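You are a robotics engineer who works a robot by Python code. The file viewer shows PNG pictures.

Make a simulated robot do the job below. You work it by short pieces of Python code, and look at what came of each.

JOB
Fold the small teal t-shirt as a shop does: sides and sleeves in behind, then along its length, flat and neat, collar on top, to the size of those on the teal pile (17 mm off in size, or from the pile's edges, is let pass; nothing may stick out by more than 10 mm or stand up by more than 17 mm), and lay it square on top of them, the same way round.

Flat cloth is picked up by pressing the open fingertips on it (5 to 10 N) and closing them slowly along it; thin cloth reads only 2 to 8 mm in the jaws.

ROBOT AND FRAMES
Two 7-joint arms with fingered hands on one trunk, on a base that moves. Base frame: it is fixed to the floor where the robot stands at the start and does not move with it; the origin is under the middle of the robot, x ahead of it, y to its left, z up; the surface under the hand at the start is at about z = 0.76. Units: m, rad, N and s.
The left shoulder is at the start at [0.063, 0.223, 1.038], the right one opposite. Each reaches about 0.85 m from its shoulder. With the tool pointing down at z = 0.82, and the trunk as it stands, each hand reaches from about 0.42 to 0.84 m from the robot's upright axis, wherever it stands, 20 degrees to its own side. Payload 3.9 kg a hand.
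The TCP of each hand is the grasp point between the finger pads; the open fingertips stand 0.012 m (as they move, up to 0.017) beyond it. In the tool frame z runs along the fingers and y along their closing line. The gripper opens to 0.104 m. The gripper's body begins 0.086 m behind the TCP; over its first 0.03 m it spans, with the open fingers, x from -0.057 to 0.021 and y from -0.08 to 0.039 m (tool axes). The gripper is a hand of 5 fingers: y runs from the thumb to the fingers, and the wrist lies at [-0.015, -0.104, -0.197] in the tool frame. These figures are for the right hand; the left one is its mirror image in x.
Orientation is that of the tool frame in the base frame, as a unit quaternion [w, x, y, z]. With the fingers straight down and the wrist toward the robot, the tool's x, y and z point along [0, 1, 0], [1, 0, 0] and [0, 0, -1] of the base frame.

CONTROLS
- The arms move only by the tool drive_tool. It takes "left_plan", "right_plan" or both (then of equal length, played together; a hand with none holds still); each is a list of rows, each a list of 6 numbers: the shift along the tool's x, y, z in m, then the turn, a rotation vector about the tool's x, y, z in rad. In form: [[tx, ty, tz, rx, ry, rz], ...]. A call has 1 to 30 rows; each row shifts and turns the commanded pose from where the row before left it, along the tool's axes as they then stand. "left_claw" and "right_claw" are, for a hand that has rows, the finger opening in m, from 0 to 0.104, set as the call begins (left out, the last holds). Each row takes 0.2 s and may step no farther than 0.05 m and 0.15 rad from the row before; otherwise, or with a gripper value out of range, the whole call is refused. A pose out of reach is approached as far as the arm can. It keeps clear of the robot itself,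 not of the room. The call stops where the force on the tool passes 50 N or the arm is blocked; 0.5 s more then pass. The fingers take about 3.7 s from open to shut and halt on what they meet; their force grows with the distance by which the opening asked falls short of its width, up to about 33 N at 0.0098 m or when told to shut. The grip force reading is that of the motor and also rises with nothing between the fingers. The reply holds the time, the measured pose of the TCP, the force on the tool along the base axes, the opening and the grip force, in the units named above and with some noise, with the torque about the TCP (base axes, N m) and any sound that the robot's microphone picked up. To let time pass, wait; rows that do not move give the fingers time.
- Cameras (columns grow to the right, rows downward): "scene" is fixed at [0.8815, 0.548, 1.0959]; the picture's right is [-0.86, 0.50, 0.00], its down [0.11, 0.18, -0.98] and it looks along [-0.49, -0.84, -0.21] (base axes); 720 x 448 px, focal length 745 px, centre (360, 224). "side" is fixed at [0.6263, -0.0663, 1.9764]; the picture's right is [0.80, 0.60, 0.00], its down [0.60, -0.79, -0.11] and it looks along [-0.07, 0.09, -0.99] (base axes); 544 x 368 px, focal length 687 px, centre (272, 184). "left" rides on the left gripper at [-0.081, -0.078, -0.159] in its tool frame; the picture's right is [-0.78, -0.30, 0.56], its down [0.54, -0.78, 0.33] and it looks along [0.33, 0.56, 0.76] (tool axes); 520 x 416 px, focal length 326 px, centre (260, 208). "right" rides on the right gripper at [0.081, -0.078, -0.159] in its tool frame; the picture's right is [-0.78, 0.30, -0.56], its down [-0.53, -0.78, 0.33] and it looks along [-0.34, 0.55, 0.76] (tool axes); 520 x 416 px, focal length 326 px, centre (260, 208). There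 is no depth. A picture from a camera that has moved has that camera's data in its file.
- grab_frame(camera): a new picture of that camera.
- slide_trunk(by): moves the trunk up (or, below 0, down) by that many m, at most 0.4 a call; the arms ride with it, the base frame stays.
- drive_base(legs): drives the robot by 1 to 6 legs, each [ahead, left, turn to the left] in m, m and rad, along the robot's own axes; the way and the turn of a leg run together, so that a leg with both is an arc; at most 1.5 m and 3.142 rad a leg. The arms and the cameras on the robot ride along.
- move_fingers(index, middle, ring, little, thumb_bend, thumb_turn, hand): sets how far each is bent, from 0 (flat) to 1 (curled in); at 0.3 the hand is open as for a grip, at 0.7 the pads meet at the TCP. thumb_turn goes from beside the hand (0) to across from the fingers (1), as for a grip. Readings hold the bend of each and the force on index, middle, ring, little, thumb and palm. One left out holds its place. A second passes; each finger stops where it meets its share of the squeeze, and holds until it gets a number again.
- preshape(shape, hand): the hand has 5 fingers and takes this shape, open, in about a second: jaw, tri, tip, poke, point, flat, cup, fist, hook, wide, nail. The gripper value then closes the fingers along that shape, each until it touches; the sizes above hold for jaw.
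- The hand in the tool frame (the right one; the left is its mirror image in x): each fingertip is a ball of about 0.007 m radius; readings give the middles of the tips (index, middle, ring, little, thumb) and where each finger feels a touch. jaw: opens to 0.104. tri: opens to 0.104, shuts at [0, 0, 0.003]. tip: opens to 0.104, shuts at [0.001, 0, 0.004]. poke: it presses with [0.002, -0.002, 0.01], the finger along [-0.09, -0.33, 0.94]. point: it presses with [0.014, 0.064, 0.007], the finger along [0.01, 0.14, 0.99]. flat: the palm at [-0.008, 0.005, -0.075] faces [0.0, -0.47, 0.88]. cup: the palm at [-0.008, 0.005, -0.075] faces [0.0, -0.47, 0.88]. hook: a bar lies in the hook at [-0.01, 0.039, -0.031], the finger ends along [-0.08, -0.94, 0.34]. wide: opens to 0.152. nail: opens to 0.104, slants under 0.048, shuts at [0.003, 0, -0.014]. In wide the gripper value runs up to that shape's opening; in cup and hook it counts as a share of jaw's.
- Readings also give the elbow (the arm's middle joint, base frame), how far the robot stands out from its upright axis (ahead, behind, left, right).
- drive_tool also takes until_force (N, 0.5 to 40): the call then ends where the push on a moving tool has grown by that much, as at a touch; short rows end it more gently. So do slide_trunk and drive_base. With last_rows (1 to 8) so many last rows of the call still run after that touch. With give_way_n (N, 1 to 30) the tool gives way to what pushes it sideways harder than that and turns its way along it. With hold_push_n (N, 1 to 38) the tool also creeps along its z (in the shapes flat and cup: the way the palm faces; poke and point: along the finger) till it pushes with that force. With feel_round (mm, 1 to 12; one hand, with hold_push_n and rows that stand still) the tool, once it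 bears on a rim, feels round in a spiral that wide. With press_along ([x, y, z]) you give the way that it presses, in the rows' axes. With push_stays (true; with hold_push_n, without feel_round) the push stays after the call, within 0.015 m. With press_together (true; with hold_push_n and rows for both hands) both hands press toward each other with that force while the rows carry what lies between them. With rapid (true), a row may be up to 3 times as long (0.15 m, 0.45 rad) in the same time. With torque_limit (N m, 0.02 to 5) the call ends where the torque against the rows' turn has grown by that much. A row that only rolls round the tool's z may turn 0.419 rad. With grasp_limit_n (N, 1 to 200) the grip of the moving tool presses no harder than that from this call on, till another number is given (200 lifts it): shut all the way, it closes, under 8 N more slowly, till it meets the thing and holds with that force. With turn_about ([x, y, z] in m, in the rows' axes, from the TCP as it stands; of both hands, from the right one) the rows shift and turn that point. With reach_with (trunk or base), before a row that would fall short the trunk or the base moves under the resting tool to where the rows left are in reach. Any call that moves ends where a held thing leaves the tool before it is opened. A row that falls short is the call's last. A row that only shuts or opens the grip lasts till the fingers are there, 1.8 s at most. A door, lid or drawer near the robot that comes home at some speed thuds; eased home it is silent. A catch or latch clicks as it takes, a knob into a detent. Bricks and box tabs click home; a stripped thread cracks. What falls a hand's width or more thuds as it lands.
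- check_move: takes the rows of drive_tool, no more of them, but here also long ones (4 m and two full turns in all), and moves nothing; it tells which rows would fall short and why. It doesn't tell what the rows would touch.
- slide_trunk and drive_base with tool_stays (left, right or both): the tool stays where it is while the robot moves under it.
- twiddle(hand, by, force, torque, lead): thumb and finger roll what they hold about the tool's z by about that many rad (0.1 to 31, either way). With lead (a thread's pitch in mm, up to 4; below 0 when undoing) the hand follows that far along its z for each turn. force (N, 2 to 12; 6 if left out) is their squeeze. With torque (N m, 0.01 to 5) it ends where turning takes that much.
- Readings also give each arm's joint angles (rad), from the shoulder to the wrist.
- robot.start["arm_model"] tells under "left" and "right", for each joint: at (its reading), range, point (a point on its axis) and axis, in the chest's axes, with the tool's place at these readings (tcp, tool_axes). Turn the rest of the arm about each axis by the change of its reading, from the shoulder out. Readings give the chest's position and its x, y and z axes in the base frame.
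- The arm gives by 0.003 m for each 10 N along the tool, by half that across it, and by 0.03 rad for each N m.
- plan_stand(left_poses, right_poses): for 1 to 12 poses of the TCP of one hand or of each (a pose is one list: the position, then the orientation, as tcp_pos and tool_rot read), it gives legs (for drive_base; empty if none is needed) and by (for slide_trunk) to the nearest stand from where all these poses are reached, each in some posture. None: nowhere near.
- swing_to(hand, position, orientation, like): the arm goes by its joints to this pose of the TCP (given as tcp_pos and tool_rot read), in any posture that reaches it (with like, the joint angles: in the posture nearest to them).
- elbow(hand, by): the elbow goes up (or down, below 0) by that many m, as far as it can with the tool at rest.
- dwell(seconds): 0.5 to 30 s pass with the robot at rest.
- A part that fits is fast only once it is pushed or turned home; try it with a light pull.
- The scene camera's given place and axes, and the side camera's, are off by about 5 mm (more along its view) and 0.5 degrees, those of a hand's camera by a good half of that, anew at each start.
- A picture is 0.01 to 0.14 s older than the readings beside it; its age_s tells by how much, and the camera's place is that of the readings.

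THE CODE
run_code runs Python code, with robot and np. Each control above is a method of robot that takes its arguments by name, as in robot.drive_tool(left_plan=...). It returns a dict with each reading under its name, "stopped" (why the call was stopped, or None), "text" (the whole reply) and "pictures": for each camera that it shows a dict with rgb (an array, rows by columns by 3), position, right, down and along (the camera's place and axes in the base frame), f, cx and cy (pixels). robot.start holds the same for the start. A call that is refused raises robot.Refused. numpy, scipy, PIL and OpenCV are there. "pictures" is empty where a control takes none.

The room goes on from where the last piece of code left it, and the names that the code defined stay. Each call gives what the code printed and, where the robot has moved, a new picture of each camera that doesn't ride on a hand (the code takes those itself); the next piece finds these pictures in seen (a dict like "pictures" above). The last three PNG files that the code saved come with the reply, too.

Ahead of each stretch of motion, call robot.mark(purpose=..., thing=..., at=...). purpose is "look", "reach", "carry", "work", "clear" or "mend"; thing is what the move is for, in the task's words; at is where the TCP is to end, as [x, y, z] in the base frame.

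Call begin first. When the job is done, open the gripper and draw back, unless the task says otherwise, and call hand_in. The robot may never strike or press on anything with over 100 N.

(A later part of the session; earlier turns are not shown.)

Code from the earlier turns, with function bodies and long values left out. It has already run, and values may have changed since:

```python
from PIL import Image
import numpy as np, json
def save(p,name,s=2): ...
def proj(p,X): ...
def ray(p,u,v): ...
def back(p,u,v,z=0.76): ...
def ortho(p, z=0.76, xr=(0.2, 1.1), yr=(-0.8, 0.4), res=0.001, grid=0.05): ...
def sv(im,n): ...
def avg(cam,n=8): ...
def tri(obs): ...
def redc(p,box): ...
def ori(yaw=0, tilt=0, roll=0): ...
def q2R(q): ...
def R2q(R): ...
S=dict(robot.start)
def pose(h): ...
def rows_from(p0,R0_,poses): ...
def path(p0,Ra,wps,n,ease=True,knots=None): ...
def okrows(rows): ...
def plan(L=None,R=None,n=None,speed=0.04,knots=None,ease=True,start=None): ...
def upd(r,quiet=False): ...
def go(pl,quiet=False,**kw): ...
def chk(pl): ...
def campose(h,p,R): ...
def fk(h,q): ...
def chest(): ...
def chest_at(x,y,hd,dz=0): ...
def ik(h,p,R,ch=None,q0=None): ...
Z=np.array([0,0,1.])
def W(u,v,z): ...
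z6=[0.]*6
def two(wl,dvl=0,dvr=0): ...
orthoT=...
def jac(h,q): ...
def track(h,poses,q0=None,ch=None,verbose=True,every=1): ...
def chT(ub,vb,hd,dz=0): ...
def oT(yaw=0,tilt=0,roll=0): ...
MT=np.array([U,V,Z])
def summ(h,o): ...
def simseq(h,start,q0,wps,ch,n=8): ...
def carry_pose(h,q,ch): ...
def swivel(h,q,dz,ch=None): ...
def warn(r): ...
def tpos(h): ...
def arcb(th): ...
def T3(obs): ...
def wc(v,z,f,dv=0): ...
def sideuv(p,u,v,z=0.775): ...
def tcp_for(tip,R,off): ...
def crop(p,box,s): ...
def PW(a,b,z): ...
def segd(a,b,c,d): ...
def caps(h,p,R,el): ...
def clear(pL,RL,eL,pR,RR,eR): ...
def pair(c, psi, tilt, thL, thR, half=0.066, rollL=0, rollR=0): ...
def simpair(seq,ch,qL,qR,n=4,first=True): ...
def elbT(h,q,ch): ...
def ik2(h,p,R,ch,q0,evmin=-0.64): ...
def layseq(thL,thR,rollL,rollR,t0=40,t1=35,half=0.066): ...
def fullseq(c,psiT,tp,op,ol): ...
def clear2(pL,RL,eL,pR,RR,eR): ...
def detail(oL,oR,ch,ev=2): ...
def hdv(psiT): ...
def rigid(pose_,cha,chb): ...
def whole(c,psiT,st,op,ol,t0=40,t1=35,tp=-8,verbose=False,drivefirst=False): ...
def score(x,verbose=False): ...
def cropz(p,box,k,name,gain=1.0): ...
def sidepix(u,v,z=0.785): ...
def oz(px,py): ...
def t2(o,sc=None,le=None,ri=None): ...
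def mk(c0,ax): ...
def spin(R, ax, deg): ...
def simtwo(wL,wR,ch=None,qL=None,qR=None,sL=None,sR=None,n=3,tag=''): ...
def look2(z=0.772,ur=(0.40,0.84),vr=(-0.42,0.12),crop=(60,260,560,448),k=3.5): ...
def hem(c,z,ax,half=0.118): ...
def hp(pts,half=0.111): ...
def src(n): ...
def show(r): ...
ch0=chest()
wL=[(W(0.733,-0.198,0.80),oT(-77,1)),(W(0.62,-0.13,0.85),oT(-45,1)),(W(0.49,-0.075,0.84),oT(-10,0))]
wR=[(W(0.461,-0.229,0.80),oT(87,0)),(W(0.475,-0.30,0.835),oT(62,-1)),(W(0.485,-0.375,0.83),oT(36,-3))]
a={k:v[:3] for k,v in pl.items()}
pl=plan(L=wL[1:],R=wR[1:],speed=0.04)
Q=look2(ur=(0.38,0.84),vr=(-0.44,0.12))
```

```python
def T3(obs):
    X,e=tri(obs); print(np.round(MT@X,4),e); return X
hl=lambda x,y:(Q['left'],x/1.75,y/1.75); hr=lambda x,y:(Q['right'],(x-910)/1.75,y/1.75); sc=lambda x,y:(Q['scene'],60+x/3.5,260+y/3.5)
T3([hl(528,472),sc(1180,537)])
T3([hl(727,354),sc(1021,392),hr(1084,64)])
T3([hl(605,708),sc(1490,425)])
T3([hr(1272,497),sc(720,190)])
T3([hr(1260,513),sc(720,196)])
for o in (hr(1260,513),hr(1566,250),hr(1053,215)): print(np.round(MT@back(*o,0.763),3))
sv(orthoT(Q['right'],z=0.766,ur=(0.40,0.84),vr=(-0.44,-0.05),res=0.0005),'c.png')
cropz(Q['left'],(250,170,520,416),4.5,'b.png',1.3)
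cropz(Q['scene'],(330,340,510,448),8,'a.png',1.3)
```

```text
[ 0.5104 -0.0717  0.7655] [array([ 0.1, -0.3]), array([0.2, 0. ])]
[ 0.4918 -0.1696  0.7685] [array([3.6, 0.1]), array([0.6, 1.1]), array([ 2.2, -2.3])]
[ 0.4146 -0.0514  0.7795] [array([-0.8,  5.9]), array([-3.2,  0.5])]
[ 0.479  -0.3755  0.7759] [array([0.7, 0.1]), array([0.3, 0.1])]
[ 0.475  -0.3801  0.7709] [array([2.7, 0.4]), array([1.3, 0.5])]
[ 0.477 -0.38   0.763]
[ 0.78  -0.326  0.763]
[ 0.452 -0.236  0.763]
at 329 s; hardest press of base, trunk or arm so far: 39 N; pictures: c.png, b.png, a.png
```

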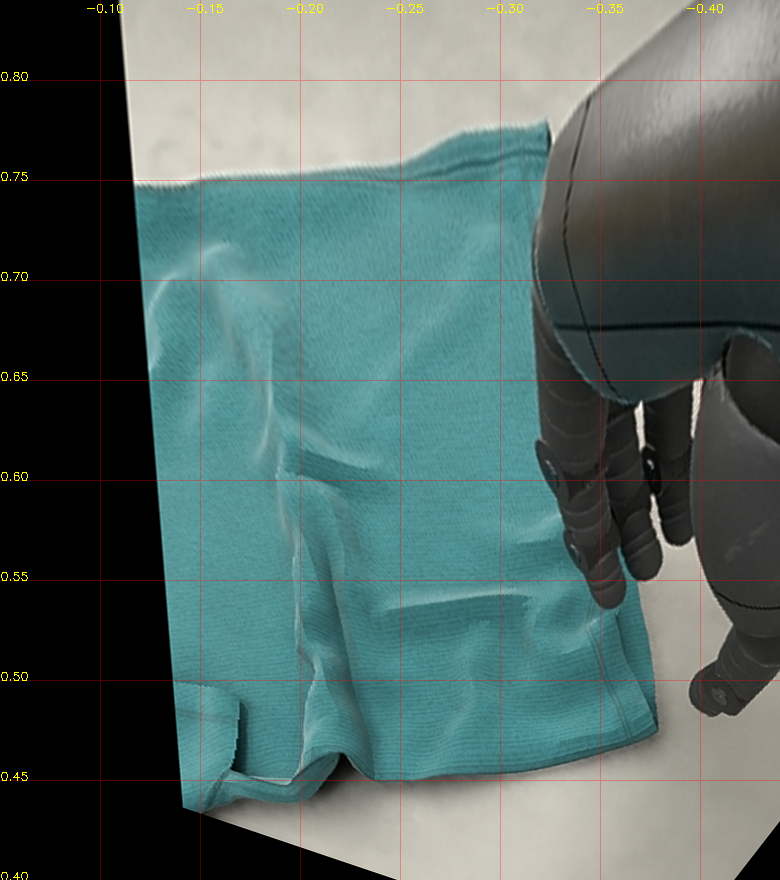

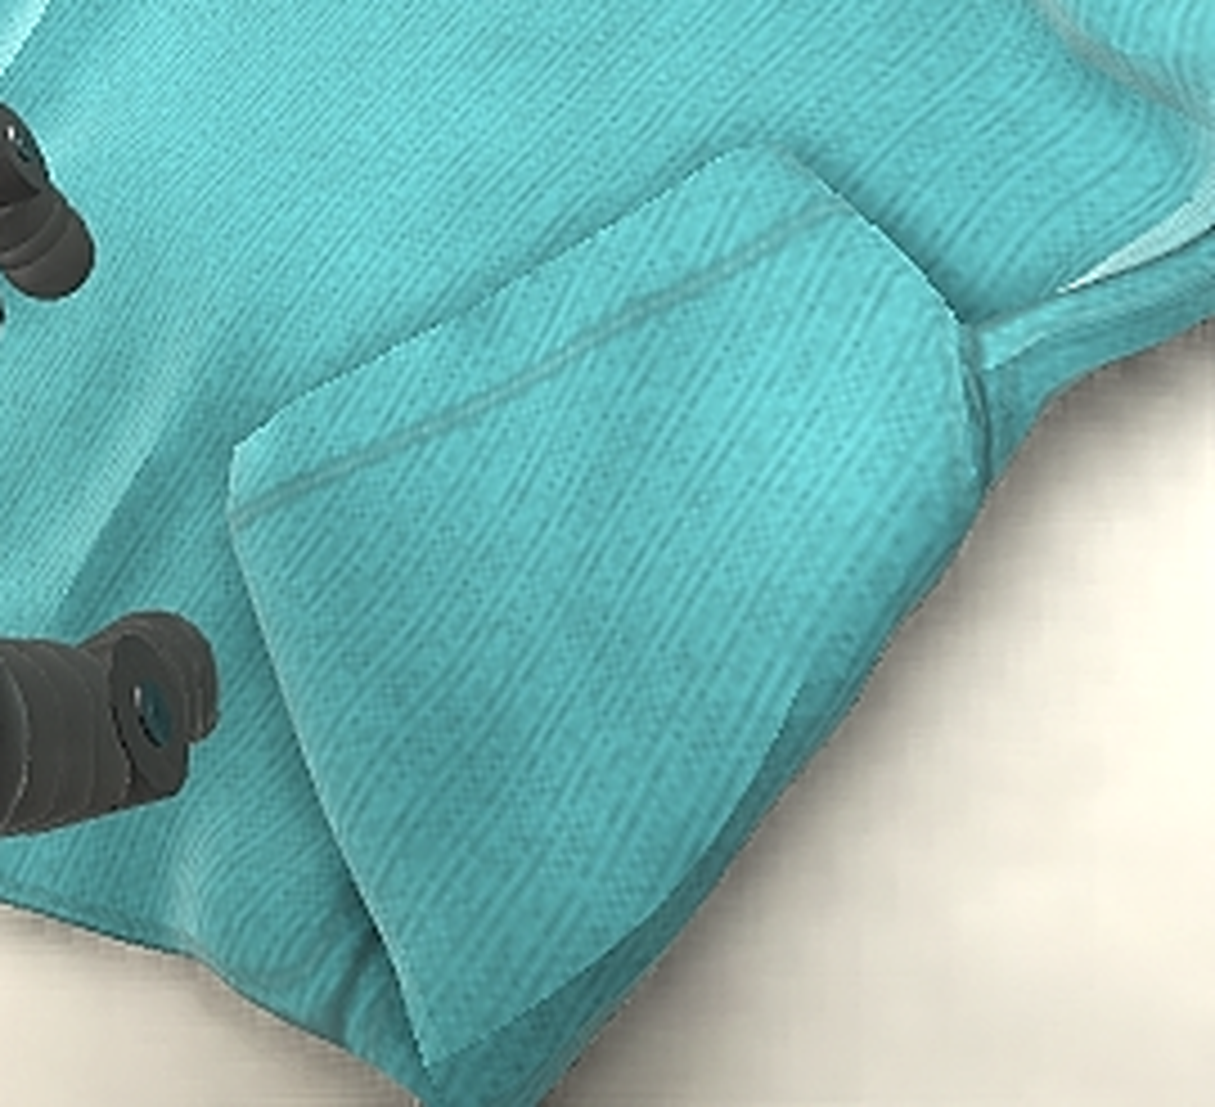

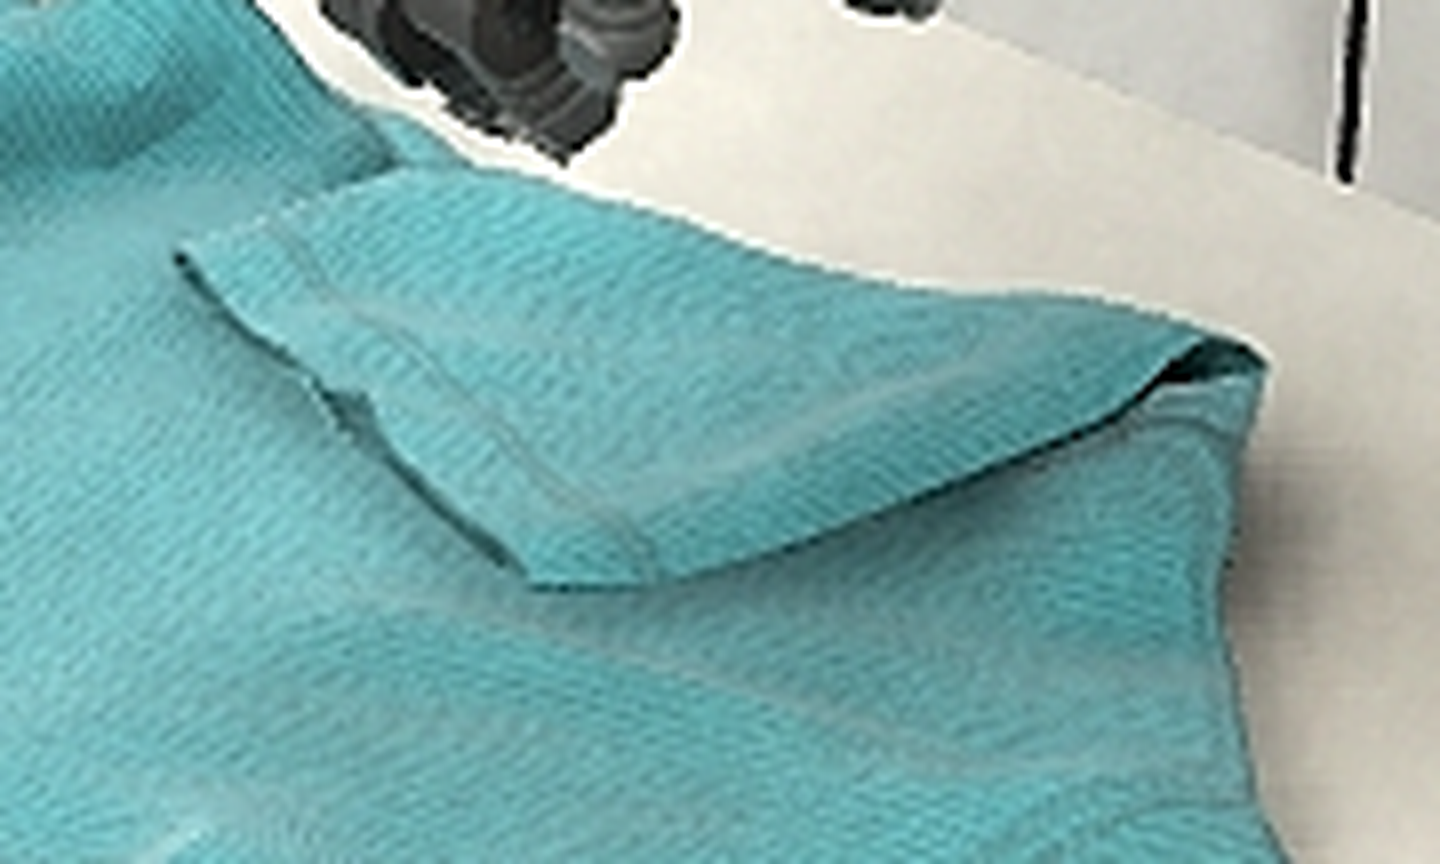

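```python
def ray_(p,u,v):
    d=ray(p,u,v); return d/np.linalg.norm(d)
L_=Q['left']; a=ray_(L_,250+232/4.5,170+525/4.5); b=ray_(L_,250+425/4.5,170+1065/4.5); nrm=np.cross(a,b)
for x,y in [(535,586),(660,580),(800,540),(950,487),(1100,425),(1170,370),(1210,338)]:
    d=ray_(Q['scene'],330+x/8,340+y/8); t=nrm@(L_['position']-Q['scene']['position'])/(nrm@d); print(np.round(MT@(Q['scene']['position']+t*d),4))
wL=[(W(0.482,-0.075,0.81),oT(-80,10)),(W(0.482,-0.075,0.778),oT(-80,10)),(W(0.478,-0.05,0.778),oT(-80,10)),(W(0.475,-0.05,0.88),oT(-70,0)),(W(0.60,-0.03,0.79),oT(-60,0))]
wR=[(W(0.482,-0.357,0.81),oT(28,-2)),(W(0.482,-0.357,0.773),oT(28,-2)),(W(0.482,-0.372,0.778),oT(28,-2)),(W(0.545,-0.36,0.835),oT(18,0)),(W(0.61,-0.35,0.785),oT(12,5))]
_=simtwo(wL,wR)
```

```text
[ 0.5139 -0.0683  0.7681]
[ 0.4979 -0.0639  0.7658]
[ 0.4784 -0.0602  0.7668]
[ 0.4568 -0.0565  0.7689]
[ 0.4342 -0.053   0.7721]
[ 0.4225 -0.0524  0.7766]
[ 0.4158 -0.0521  0.7792]
 cl 0.192 fing cam at 11 
     l err 0.000 minmargin j4 0.05 q4min 1.90 elb zmin 1.006 (u 0.36) v[0.31,0.36] [ 1.7  0.9 -1.7  1.9  1.5 -0.8 -0. ] 
     r err 0.000 minmargin j4 0.04 q4min 2.14 elb zmin 1.042 (u 0.25) v[-0.68,-0.64] [ 1.8  1.1 -1.9  2.1  0.8 -0.9  1.2]
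at 329 s; hardest press of base, trunk or arm so far: 39 N; pictures: none, as the robot has not moved
```

```python
def curve3(pa,A,pb,B):
    B=np.array(B,float); t=np.linspace(0,len(B)-1,400); Bd=np.c_[np.interp(t,range(len(B)),B[:,0]),np.interp(t,range(len(B)),B[:,1])]
    for a in A:
        best=None
        for b in Bd[::2]:
            X,e=tri([(pa,*a),(pb,*b)]); s=np.abs(np.array(e)).sum()
            if best is None or s<best[0]: best=(s,X)
        print(np.round(MT@best[1],4),round(best[0],1))
A=[(330+x/8,340+y/8) for x,y in [(655,580),(620,525),(575,490),(480,425),(400,345),(330,300),(275,225)]]
B=[(250+x/4.5,170+y/4.5) for x,y in [(232,525),(320,485),(400,455),(500,395),(600,335),(720,275),(840,208)]]
curve3(Q['scene'],A,Q['left'],B)
```

```text
[ 0.4988 -0.0641  0.766 ] 0.4
[ 0.4956 -0.0739  0.7685] 0.1
[ 0.4926 -0.086   0.7676] 0.0
[ 0.4881 -0.1098  0.7662] 0.2
[ 0.4844 -0.1308  0.7687] 0.1
[ 0.4809 -0.1503  0.7673] 0.1
[ 0.4766 -0.168   0.7708] 0.0
at 329 s; hardest press of base, trunk or arm so far: 39 N; pictures: none, as the robot has not moved
```

```python
import linecache
ks=[k for k in linecache.cache if not k.endswith('.py')]
print(len(ks),ks[:5],ks[-3:])
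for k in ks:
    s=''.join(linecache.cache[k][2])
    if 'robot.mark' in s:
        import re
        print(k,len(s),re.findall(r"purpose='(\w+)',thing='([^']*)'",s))
```

```text
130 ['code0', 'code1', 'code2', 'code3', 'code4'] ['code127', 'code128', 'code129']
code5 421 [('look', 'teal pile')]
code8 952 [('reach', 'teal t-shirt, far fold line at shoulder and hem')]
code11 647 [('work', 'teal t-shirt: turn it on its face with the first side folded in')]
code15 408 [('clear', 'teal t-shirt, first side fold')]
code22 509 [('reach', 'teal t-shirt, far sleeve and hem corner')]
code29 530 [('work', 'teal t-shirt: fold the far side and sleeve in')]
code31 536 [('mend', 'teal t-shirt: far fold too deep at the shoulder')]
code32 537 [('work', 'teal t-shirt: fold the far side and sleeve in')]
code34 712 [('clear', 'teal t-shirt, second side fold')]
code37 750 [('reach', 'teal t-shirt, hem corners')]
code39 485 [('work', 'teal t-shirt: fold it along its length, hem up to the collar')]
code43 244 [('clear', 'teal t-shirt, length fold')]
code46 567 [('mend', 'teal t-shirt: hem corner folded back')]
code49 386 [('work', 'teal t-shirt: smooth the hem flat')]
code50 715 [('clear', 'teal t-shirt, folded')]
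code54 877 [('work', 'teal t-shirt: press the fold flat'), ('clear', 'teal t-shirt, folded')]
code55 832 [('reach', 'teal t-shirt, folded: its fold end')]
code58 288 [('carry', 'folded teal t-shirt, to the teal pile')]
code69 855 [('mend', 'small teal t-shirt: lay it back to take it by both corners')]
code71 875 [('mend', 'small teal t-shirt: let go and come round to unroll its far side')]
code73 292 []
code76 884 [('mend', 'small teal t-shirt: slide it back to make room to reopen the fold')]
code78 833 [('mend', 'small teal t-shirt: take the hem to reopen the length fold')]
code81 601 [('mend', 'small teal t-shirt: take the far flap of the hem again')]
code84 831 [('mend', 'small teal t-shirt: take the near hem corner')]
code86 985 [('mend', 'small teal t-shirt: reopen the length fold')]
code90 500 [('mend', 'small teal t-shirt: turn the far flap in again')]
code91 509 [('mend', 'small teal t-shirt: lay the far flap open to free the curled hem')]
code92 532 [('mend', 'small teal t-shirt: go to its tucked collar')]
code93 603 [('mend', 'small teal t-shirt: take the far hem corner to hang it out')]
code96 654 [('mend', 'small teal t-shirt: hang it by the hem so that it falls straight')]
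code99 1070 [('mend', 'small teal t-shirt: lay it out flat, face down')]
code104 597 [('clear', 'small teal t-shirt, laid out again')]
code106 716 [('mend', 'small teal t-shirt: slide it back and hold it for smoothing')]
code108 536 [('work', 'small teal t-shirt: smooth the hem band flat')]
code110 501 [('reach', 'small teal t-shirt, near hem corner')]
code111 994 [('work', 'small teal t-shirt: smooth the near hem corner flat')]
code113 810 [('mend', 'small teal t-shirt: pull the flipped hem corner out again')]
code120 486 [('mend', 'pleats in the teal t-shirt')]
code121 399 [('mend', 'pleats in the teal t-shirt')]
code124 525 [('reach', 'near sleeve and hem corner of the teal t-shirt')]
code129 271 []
at 329 s; hardest press of base, trunk or arm so far: 39 N; pictures: none, as the robot has not moved
```

```python
offT=np.array([0,-0.025,0.003])
RLa=oT(-10,8); gL=tcp_for(W(0.469,-0.082,0.774),RLa,offT)
RRg=oT(27,-1); gR=W(0.482,-0.357,0.778)
wL=[(gL+0.03*Z,RLa),(gL,RLa)]; wR=[(gR+0.028*Z-0.003*hdv(27),RRg),(gR,RRg)]
_=simtwo(wL,wR)
pl=plan(L=wL,R=wR,speed=0.016,knots=[0,0.5,1]); r=chk(pl)
if 'every row' in r['text']:
    r=go(pl,left_claw=0.035,right_claw=0.034)
    r=go({'left_plan':[z6]*5,'right_plan':[z6]*5},hold_push_n=5)
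    print(S['left_fingertips'],S['right_fingertips'])
    Q={c:avg(c,5) for c in ['scene','left','right']}
    cropz(Q['left'],(180,150,440,380),4.5,'b.png',1.3); cropz(Q['right'],(80,150,340,380),4.5,'c.png',1.3); cropz(Q['scene'],(200,280,520,448),5,'a.png',1.3)
```

```text
cl 0.115 cam cam at 5 
     l err 0.000 minmargin j4 0.04 q4min 2.45 elb zmin 0.973 (u 0.44) v[0.24,0.25] [ 1.5  0.6 -1.7  2.4  0.5 -1.7  1.7] 
     r err 0.000 minmargin j4 0.02 q4min 2.43 elb zmin 1.043 (u 0.26) v[-0.68,-0.68] [ 1.9  1.3 -2.   2.5  0.9 -0.9  0.9]
every row is in reach
left fingertips at the last pose, as now bent (base frame): [[0.529, -0.033, 0.78], [0.529, -0.016, 0.78], [0.532, 0.001, 0.783], [0.532, 0.016, 0.796], [0.47, -0.024, 0.773]]
right fingertips at the last pose, as now bent (base frame): [[0.541, -0.275, 0.773], [0.55, -0.29, 0.774], [0.561, -0.303, 0.776], [0.571, -0.314, 0.789], [0.499, -0.311, 0.776]]
t 330.9 stopped None
L T[ 0.4927 -0.0864  0.7807] F[-0.3  0.6  0. ] gap 0.0333 grip 0.0 elbowT [0.44 0.25 0.98]
R T[ 0.4814 -0.3565  0.7777] F[0.3 0.3 0.9] gap 0.0336 grip 0.0 elbowT [ 0.26 -0.68  1.04]
t 332.1 stopped None
L T[ 0.4925 -0.087   0.7784] F[-0.6  0.   4. ] gap 0.0343 grip 0.1 elbowT [0.44 0.25 0.97]
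R T[ 0.4818 -0.3571  0.7737] F[0.5 0.6 2.9] gap 0.0339 grip 0.0 elbowT [ 0.26 -0.68  1.04]
[[-0.0063, 0.0243, 0.0038], [0.0116, 0.0239, 0.0041], [0.0282, 0.0254, 0.001], [0.0429, 0.0274, -0.0114], [0.0004, -0.025, 0.0033]] [[0.006, 0.0237, 0.004], [-0.011, 0.023, 0.0037], [-0.0282, 0.0235, 0.0006], [-0.0434, 0.0263, -0.0129], [0.0004, -0.0248, 0.0026]]
at 332 s; hardest press of base, trunk or arm so far: 39 N; pictures: scene, side, b.png, c.png, a.png
```

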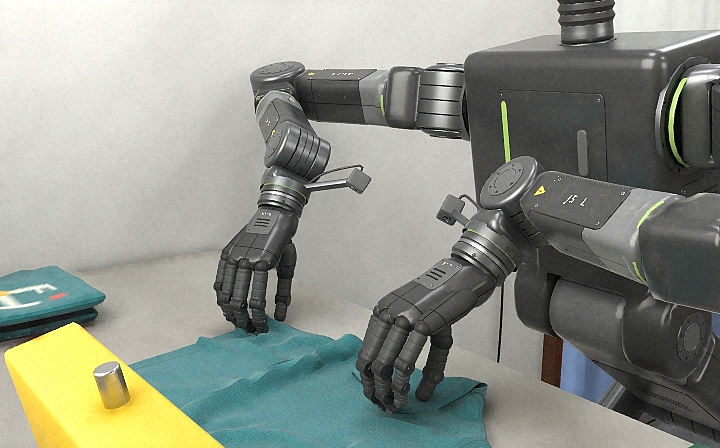

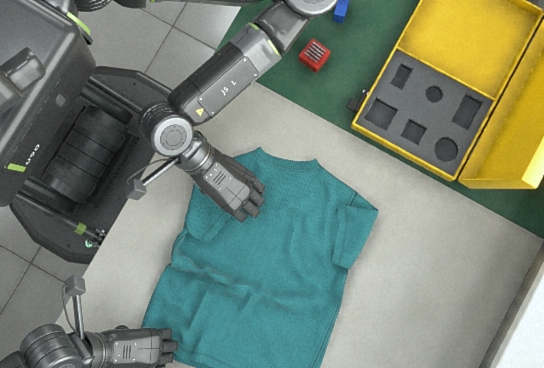

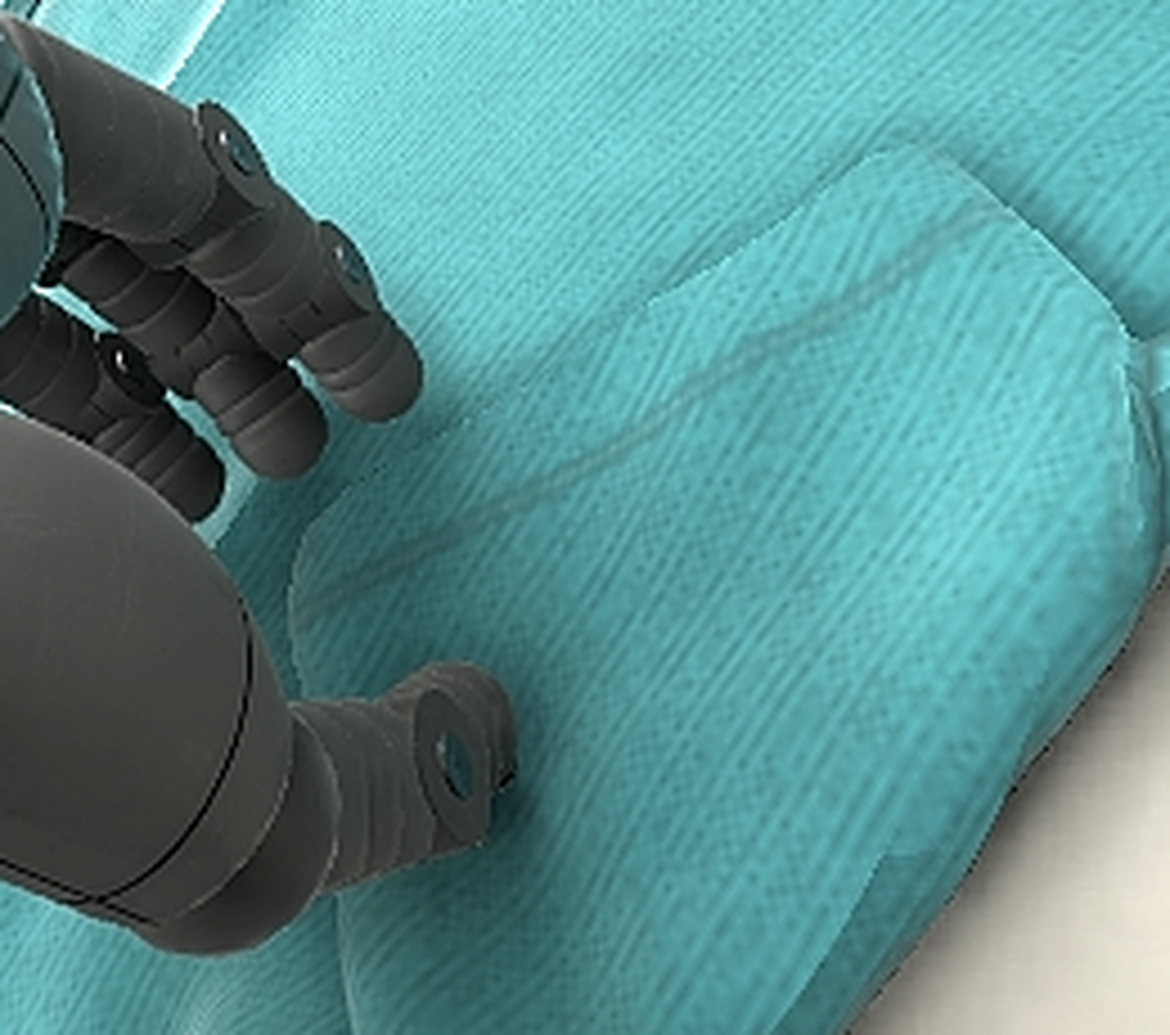

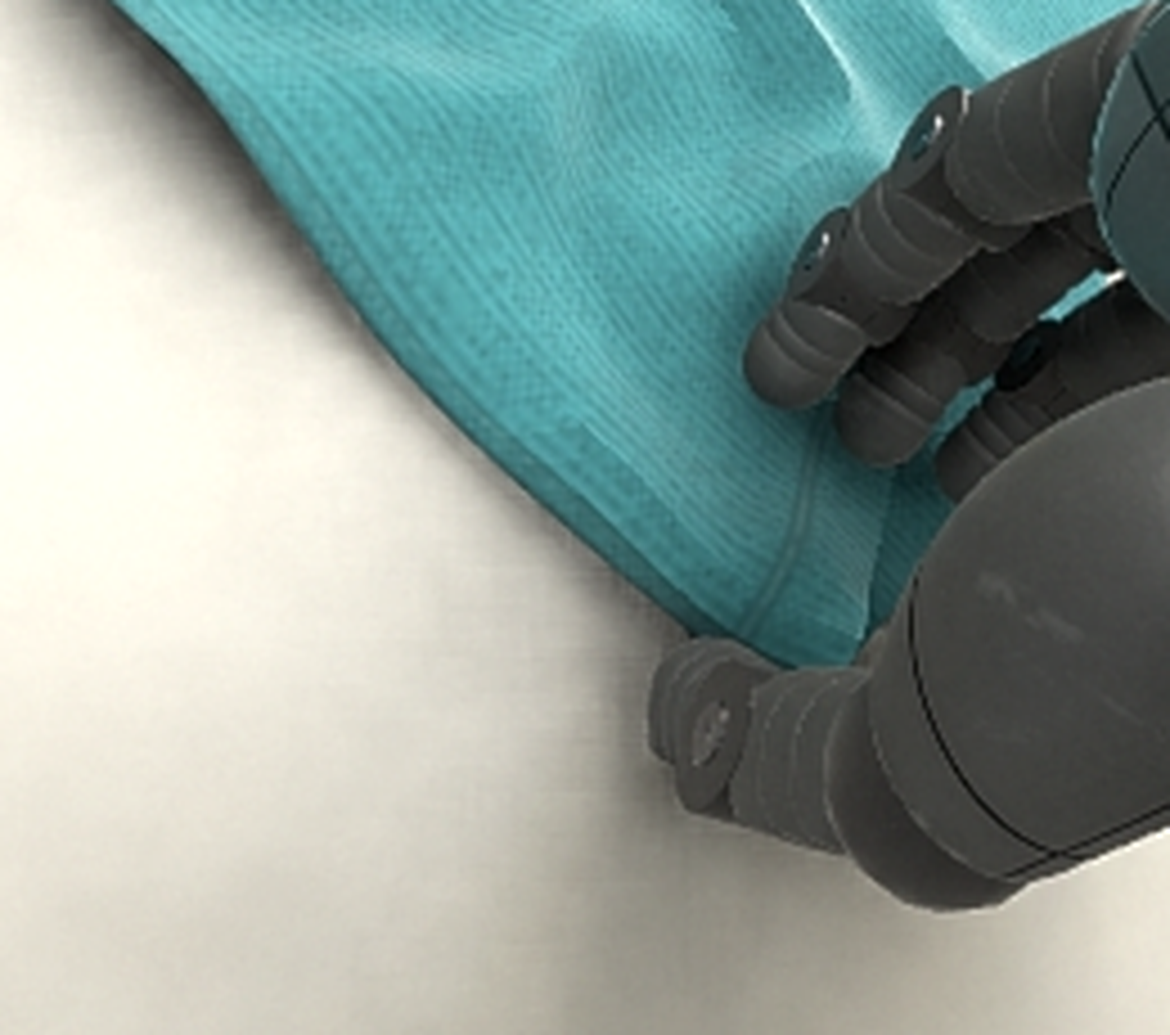

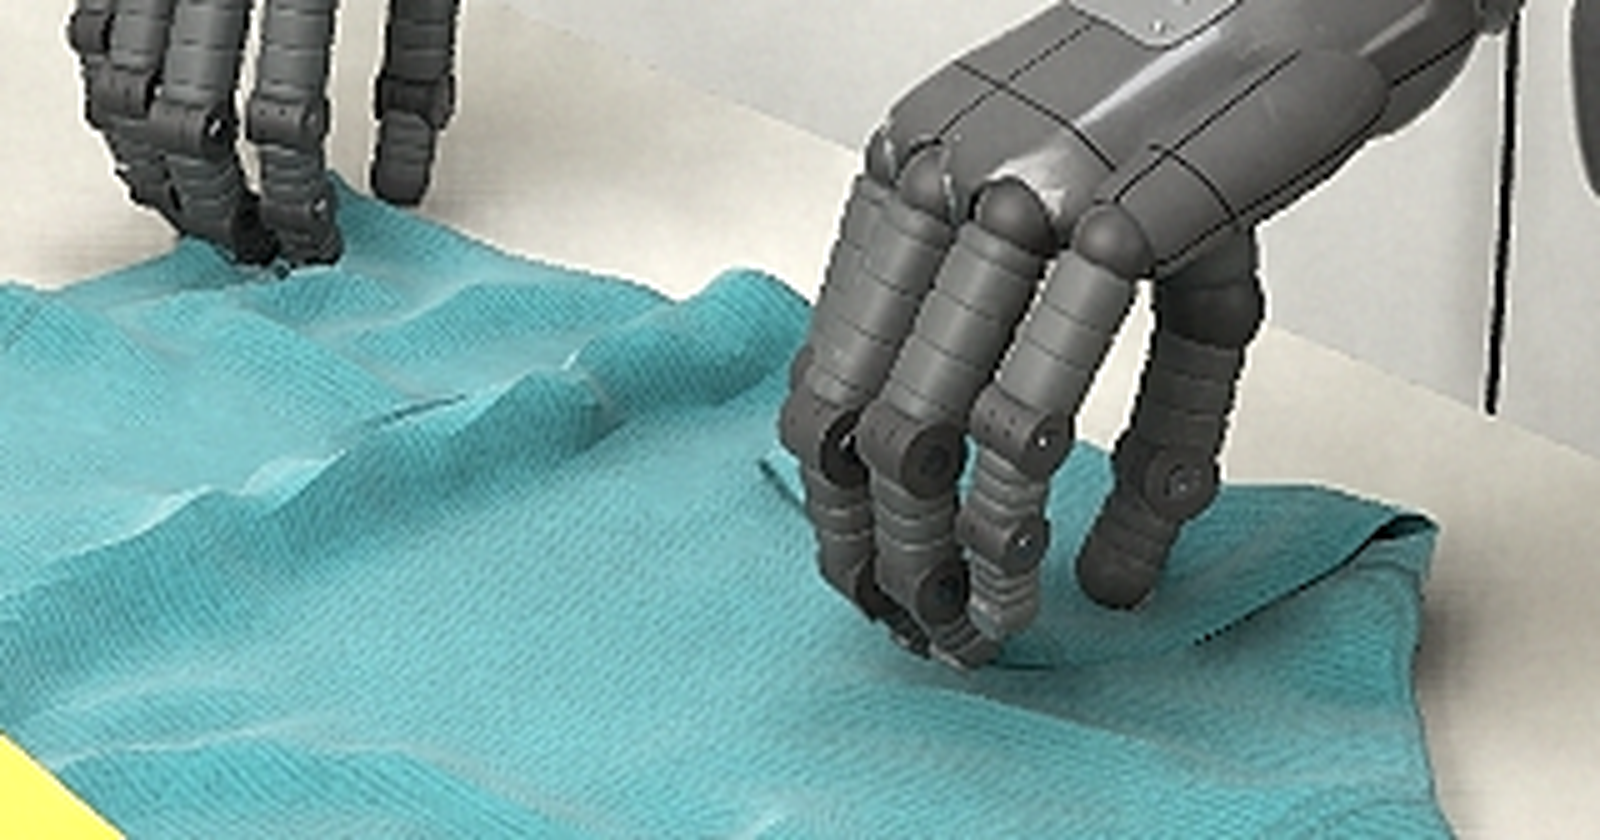

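```python
p0,_=pose('right')
r=go(plan(R=[(p0,oT(27,1.5))],n=3),hold_push_n=6.5)
r=go({'right_plan':[z6]*8},hold_push_n=6.5,right_claw=0.0,grasp_limit_n=16)
print(S['right_fingertips'])
q1=avg('right',3)
robot.mark(purpose='mend',thing='crosswise ridge in the teal t-shirt',at=list(map(float,W(0.483,-0.375,0.781))))
pL,RL=pose('left'); pR,RR=pose('right')
pl=plan(L=[(pL+0.004*hdv(95)-0.0006*Z,RL),(pL+0.022*hdv(95)-0.0006*Z,RL)],R=[(pR+0.006*Z+0.003*hdv(-85),RR),(pR+0.008*Z+0.016*hdv(-85),RR)],n=7,knots=[0,0.35,1]); r=chk(pl)
if 'every row' in r['text']:
    r=go(pl)
    Q=look2(ur=(0.38,0.84),vr=(-0.44,0.12))
```

```text
t 333.3 stopped None
L T[ 0.4926 -0.0869  0.7783] F[-0.5  0.3  3.9] gap 0.0350 grip 0.1 elbowT [0.44 0.25 0.97]
R T[ 0.4814 -0.3565  0.7729] F[0.6 0.2 5.8] gap 0.0329 grip 0.1 elbowT [ 0.25 -0.68  1.04]
t 336.6 stopped None
L T[ 0.4926 -0.0867  0.7783] F[ 0.1 -0.3  3.8] gap 0.0353 grip 0.0 elbowT [0.44 0.25 0.97]
R T[ 0.4813 -0.3559  0.7733] F[0.  1.1 5.7] gap 0.0000 grip 16.0 elbowT [ 0.25 -0.68  1.04]
[[0.0109, 0.0003, 0.0037], [-0.012, 0.005, 0.0037], [-0.0279, -0.0003, -0.0009], [-0.0426, 0.0009, -0.0124], [-0.0005, -0.0094, 0.0031]]
every row is in reach
left fingertips at the last pose, as now bent (base frame): [[0.519, -0.011, 0.775], [0.521, 0.006, 0.775], [0.522, 0.023, 0.778], [0.523, 0.038, 0.791], [0.47, -0.002, 0.769]]
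right fingertips at the last pose, as now bent (base frame): [[0.519, -0.302, 0.776], [0.536, -0.318, 0.775], [0.541, -0.334, 0.779], [0.55, -0.346, 0.791], [0.518, -0.316, 0.775]]
t 338.4 stopped None
L T[ 0.4914 -0.066   0.7788] F[ 0.5 -1.2  6.1] gap 0.0325 grip 0.1 elbowT [0.43 0.27 0.98]
R T[ 0.4824 -0.3728  0.7791] F[0.4 0.7 0.7] gap 0.0000 grip 16.1 elbowT [ 0.23 -0.68  1.04]
at 338 s; hardest press of base, trunk or arm so far: 39 N; pictures: scene, side, o1.png, a.png, h.png
```

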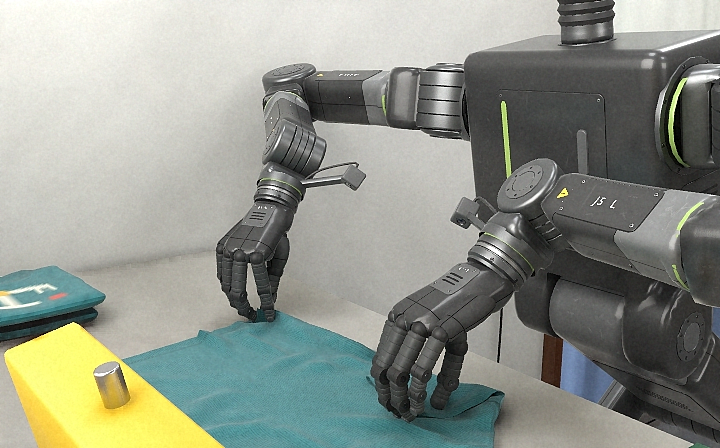

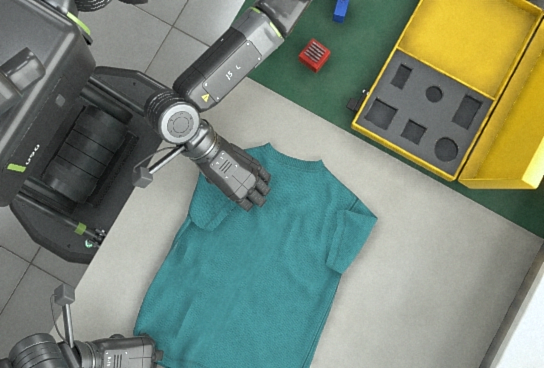

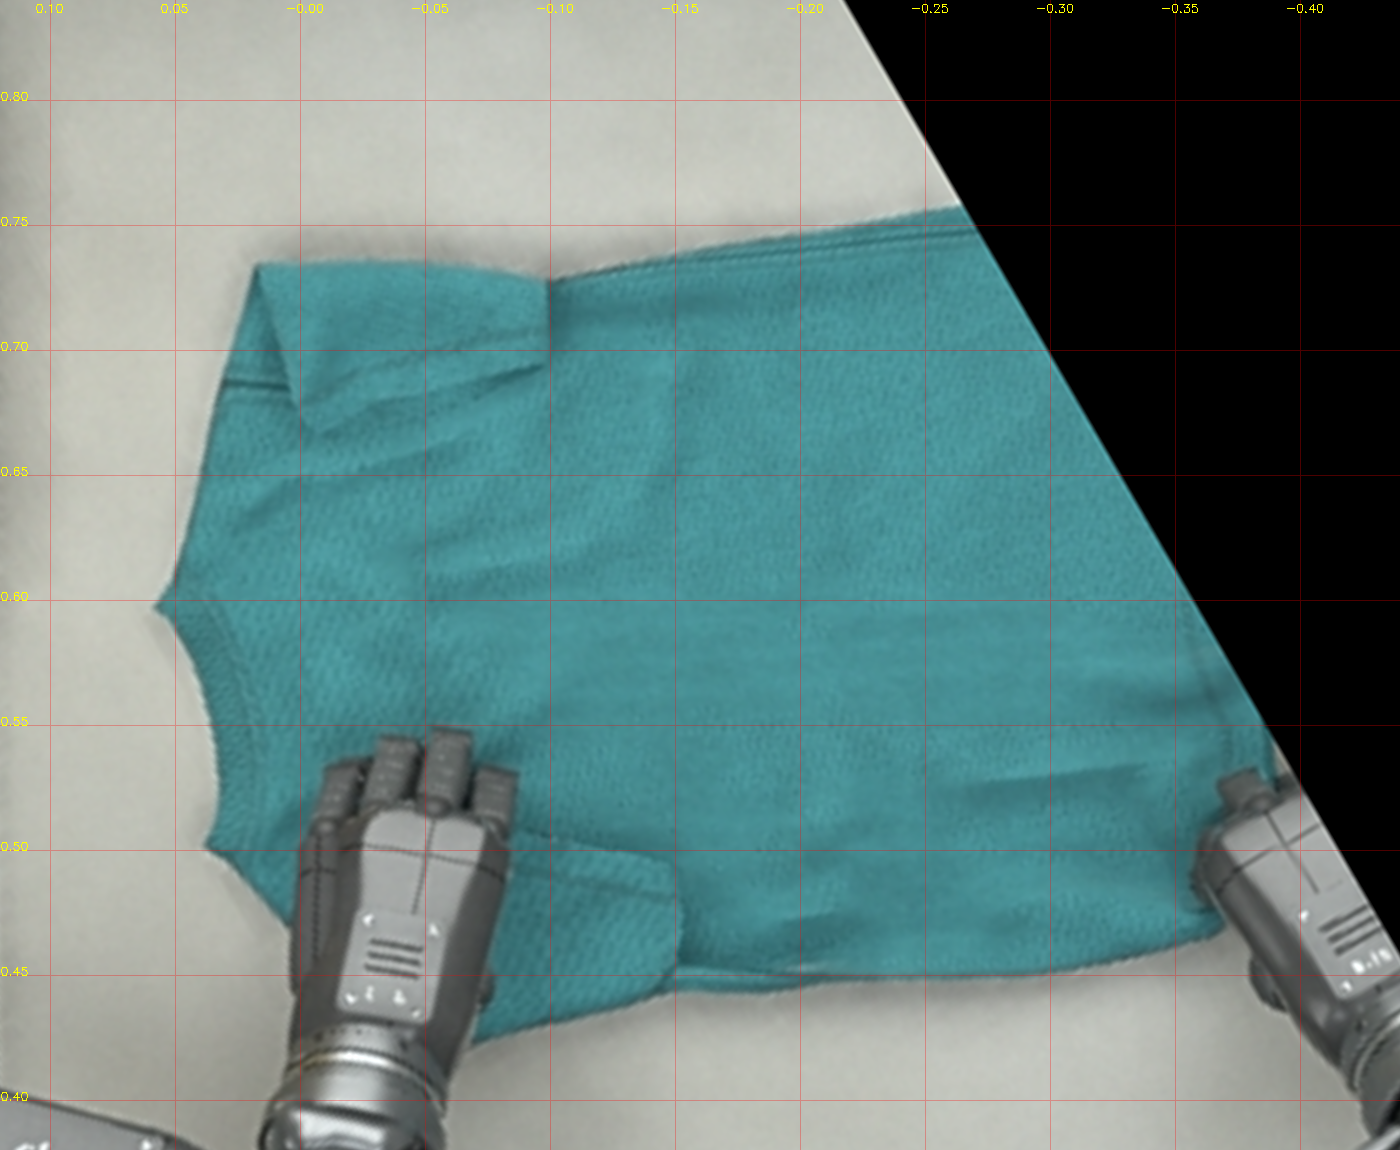

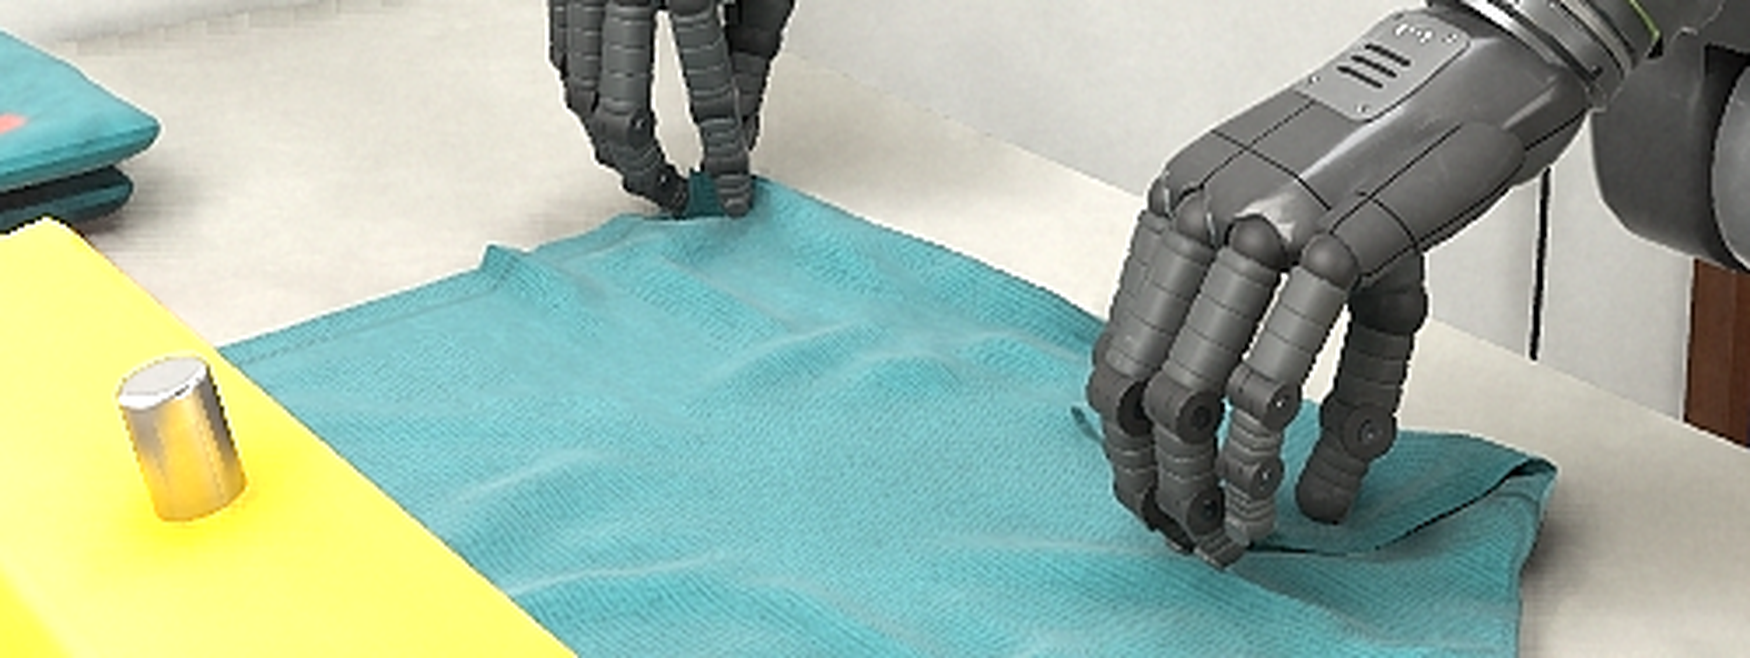

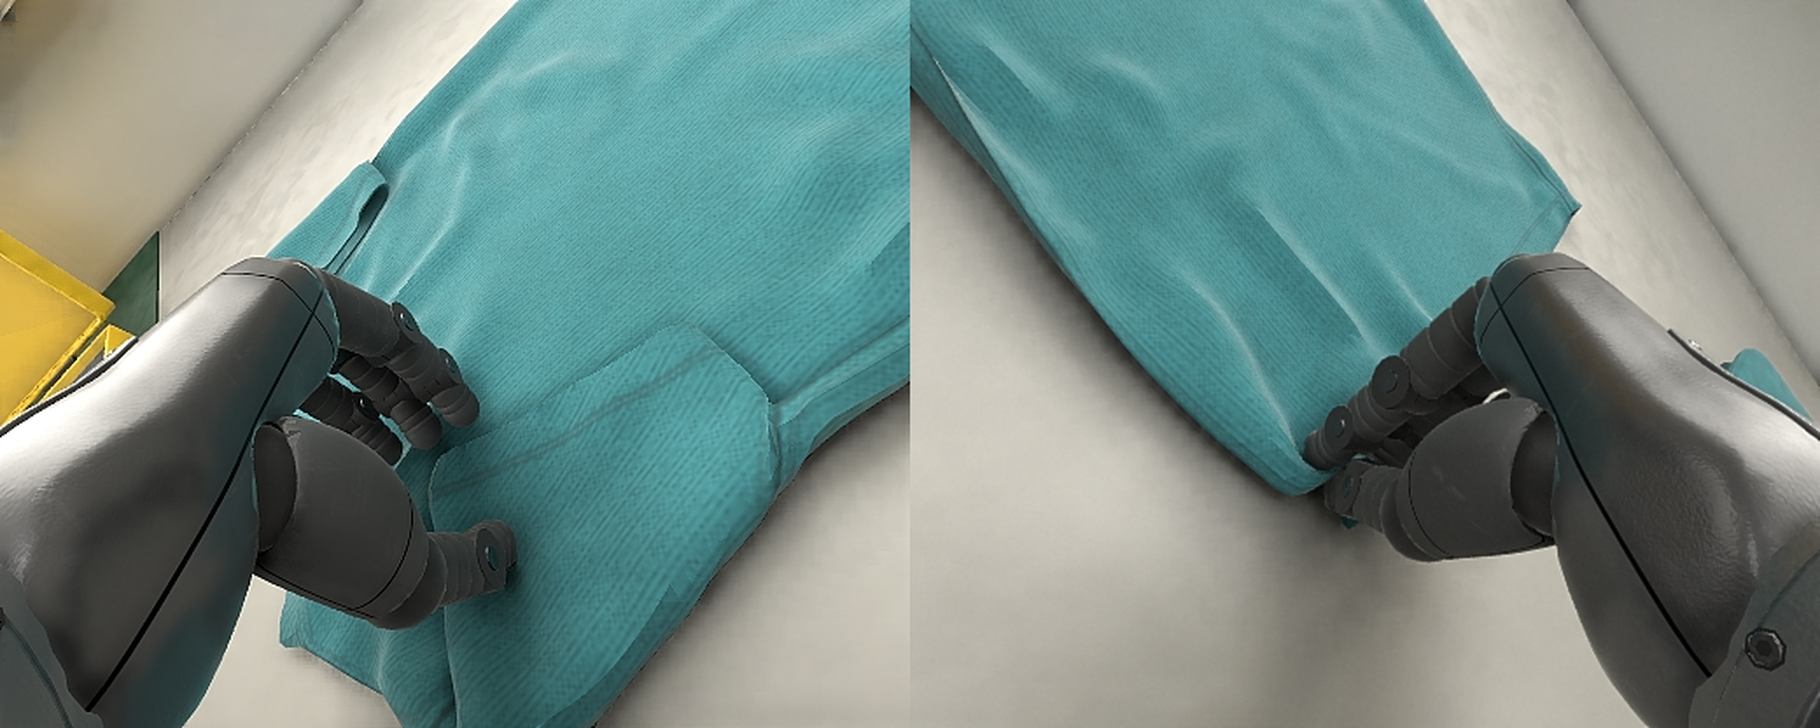

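```python
robot.mark(purpose='reach',thing='near sleeve corner of the teal t-shirt',at=list(map(float,W(0.478,-0.064,0.776))))
pL,RL=pose('left'); th=pL+RL.apply(S['left_fingertips'][4]); print(MT@th)
R1=oT(-10,-0.5); th=th+0.0002*Z
r=go(plan(L=[(tcp_for(th,R1,np.array(S['left_fingertips'][4])),R1)],n=3))
pL,RL=pose('left'); print([np.round(MT@(pL+RL.apply(t)),4) for t in S['left_fingertips']])
q1=avg('left',3)
r=go(plan(L=[(pL-0.0085*hdv(-10),RL)],n=3,ease=False),left_claw=0.017)
pL,RL=pose('left'); print([np.round(MT@(pL+RL.apply(t)),4) for t in S['left_fingertips']])
q2=avg('left',4)
Image.fromarray(np.hstack([np.clip(q['rgb'][170:380,190:400]*1.3,0,255).astype(np.uint8) for q in (q1,q2)])).resize((1890,945),Image.LANCZOS).save('c.png')
cropz(avg('scene',4),(340,350,520,448),8,'a.png',1.3)
```

```text
[ 0.46748642 -0.06166811  0.77223489]
t 339.4 stopped None
L T[ 0.4922 -0.065   0.7745] F[ 1.1 -0.3  3.9] gap 0.0357 grip 0.0 elbowT [0.43 0.27 0.98]
R T[ 0.4827 -0.3725  0.7789] F[0.5 0.5 0.6] gap 0.0000 grip 15.9 elbowT [ 0.23 -0.68  1.04]
[array([ 0.515 , -0.0754,  0.7705]), array([ 0.5177, -0.0577,  0.7702]), array([ 0.5221, -0.0416,  0.7734]), array([ 0.5267, -0.0275,  0.7858]), array([ 0.4663, -0.0592,  0.772 ])]
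t 340.6 stopped None
L T[ 0.4835 -0.0634  0.7727] F[0.3 0.4 2. ] gap 0.0171 grip 10.7 elbowT [0.43 0.27 0.98]
R T[ 0.4828 -0.3723  0.779 ] F[0.5 0.4 0.5] gap 0.0000 grip 15.9 elbowT [ 0.23 -0.68  1.04]
[array([ 0.4935, -0.07  ,  0.7695]), array([ 0.4978, -0.0548,  0.7707]), array([ 0.4996, -0.0383,  0.7735]), array([ 0.5051, -0.0241,  0.7844]), array([ 0.4772, -0.0615,  0.7725])]
at 341 s; hardest press of base, trunk or arm so far: 39 N; pictures: scene, side, c.png, a.png
```

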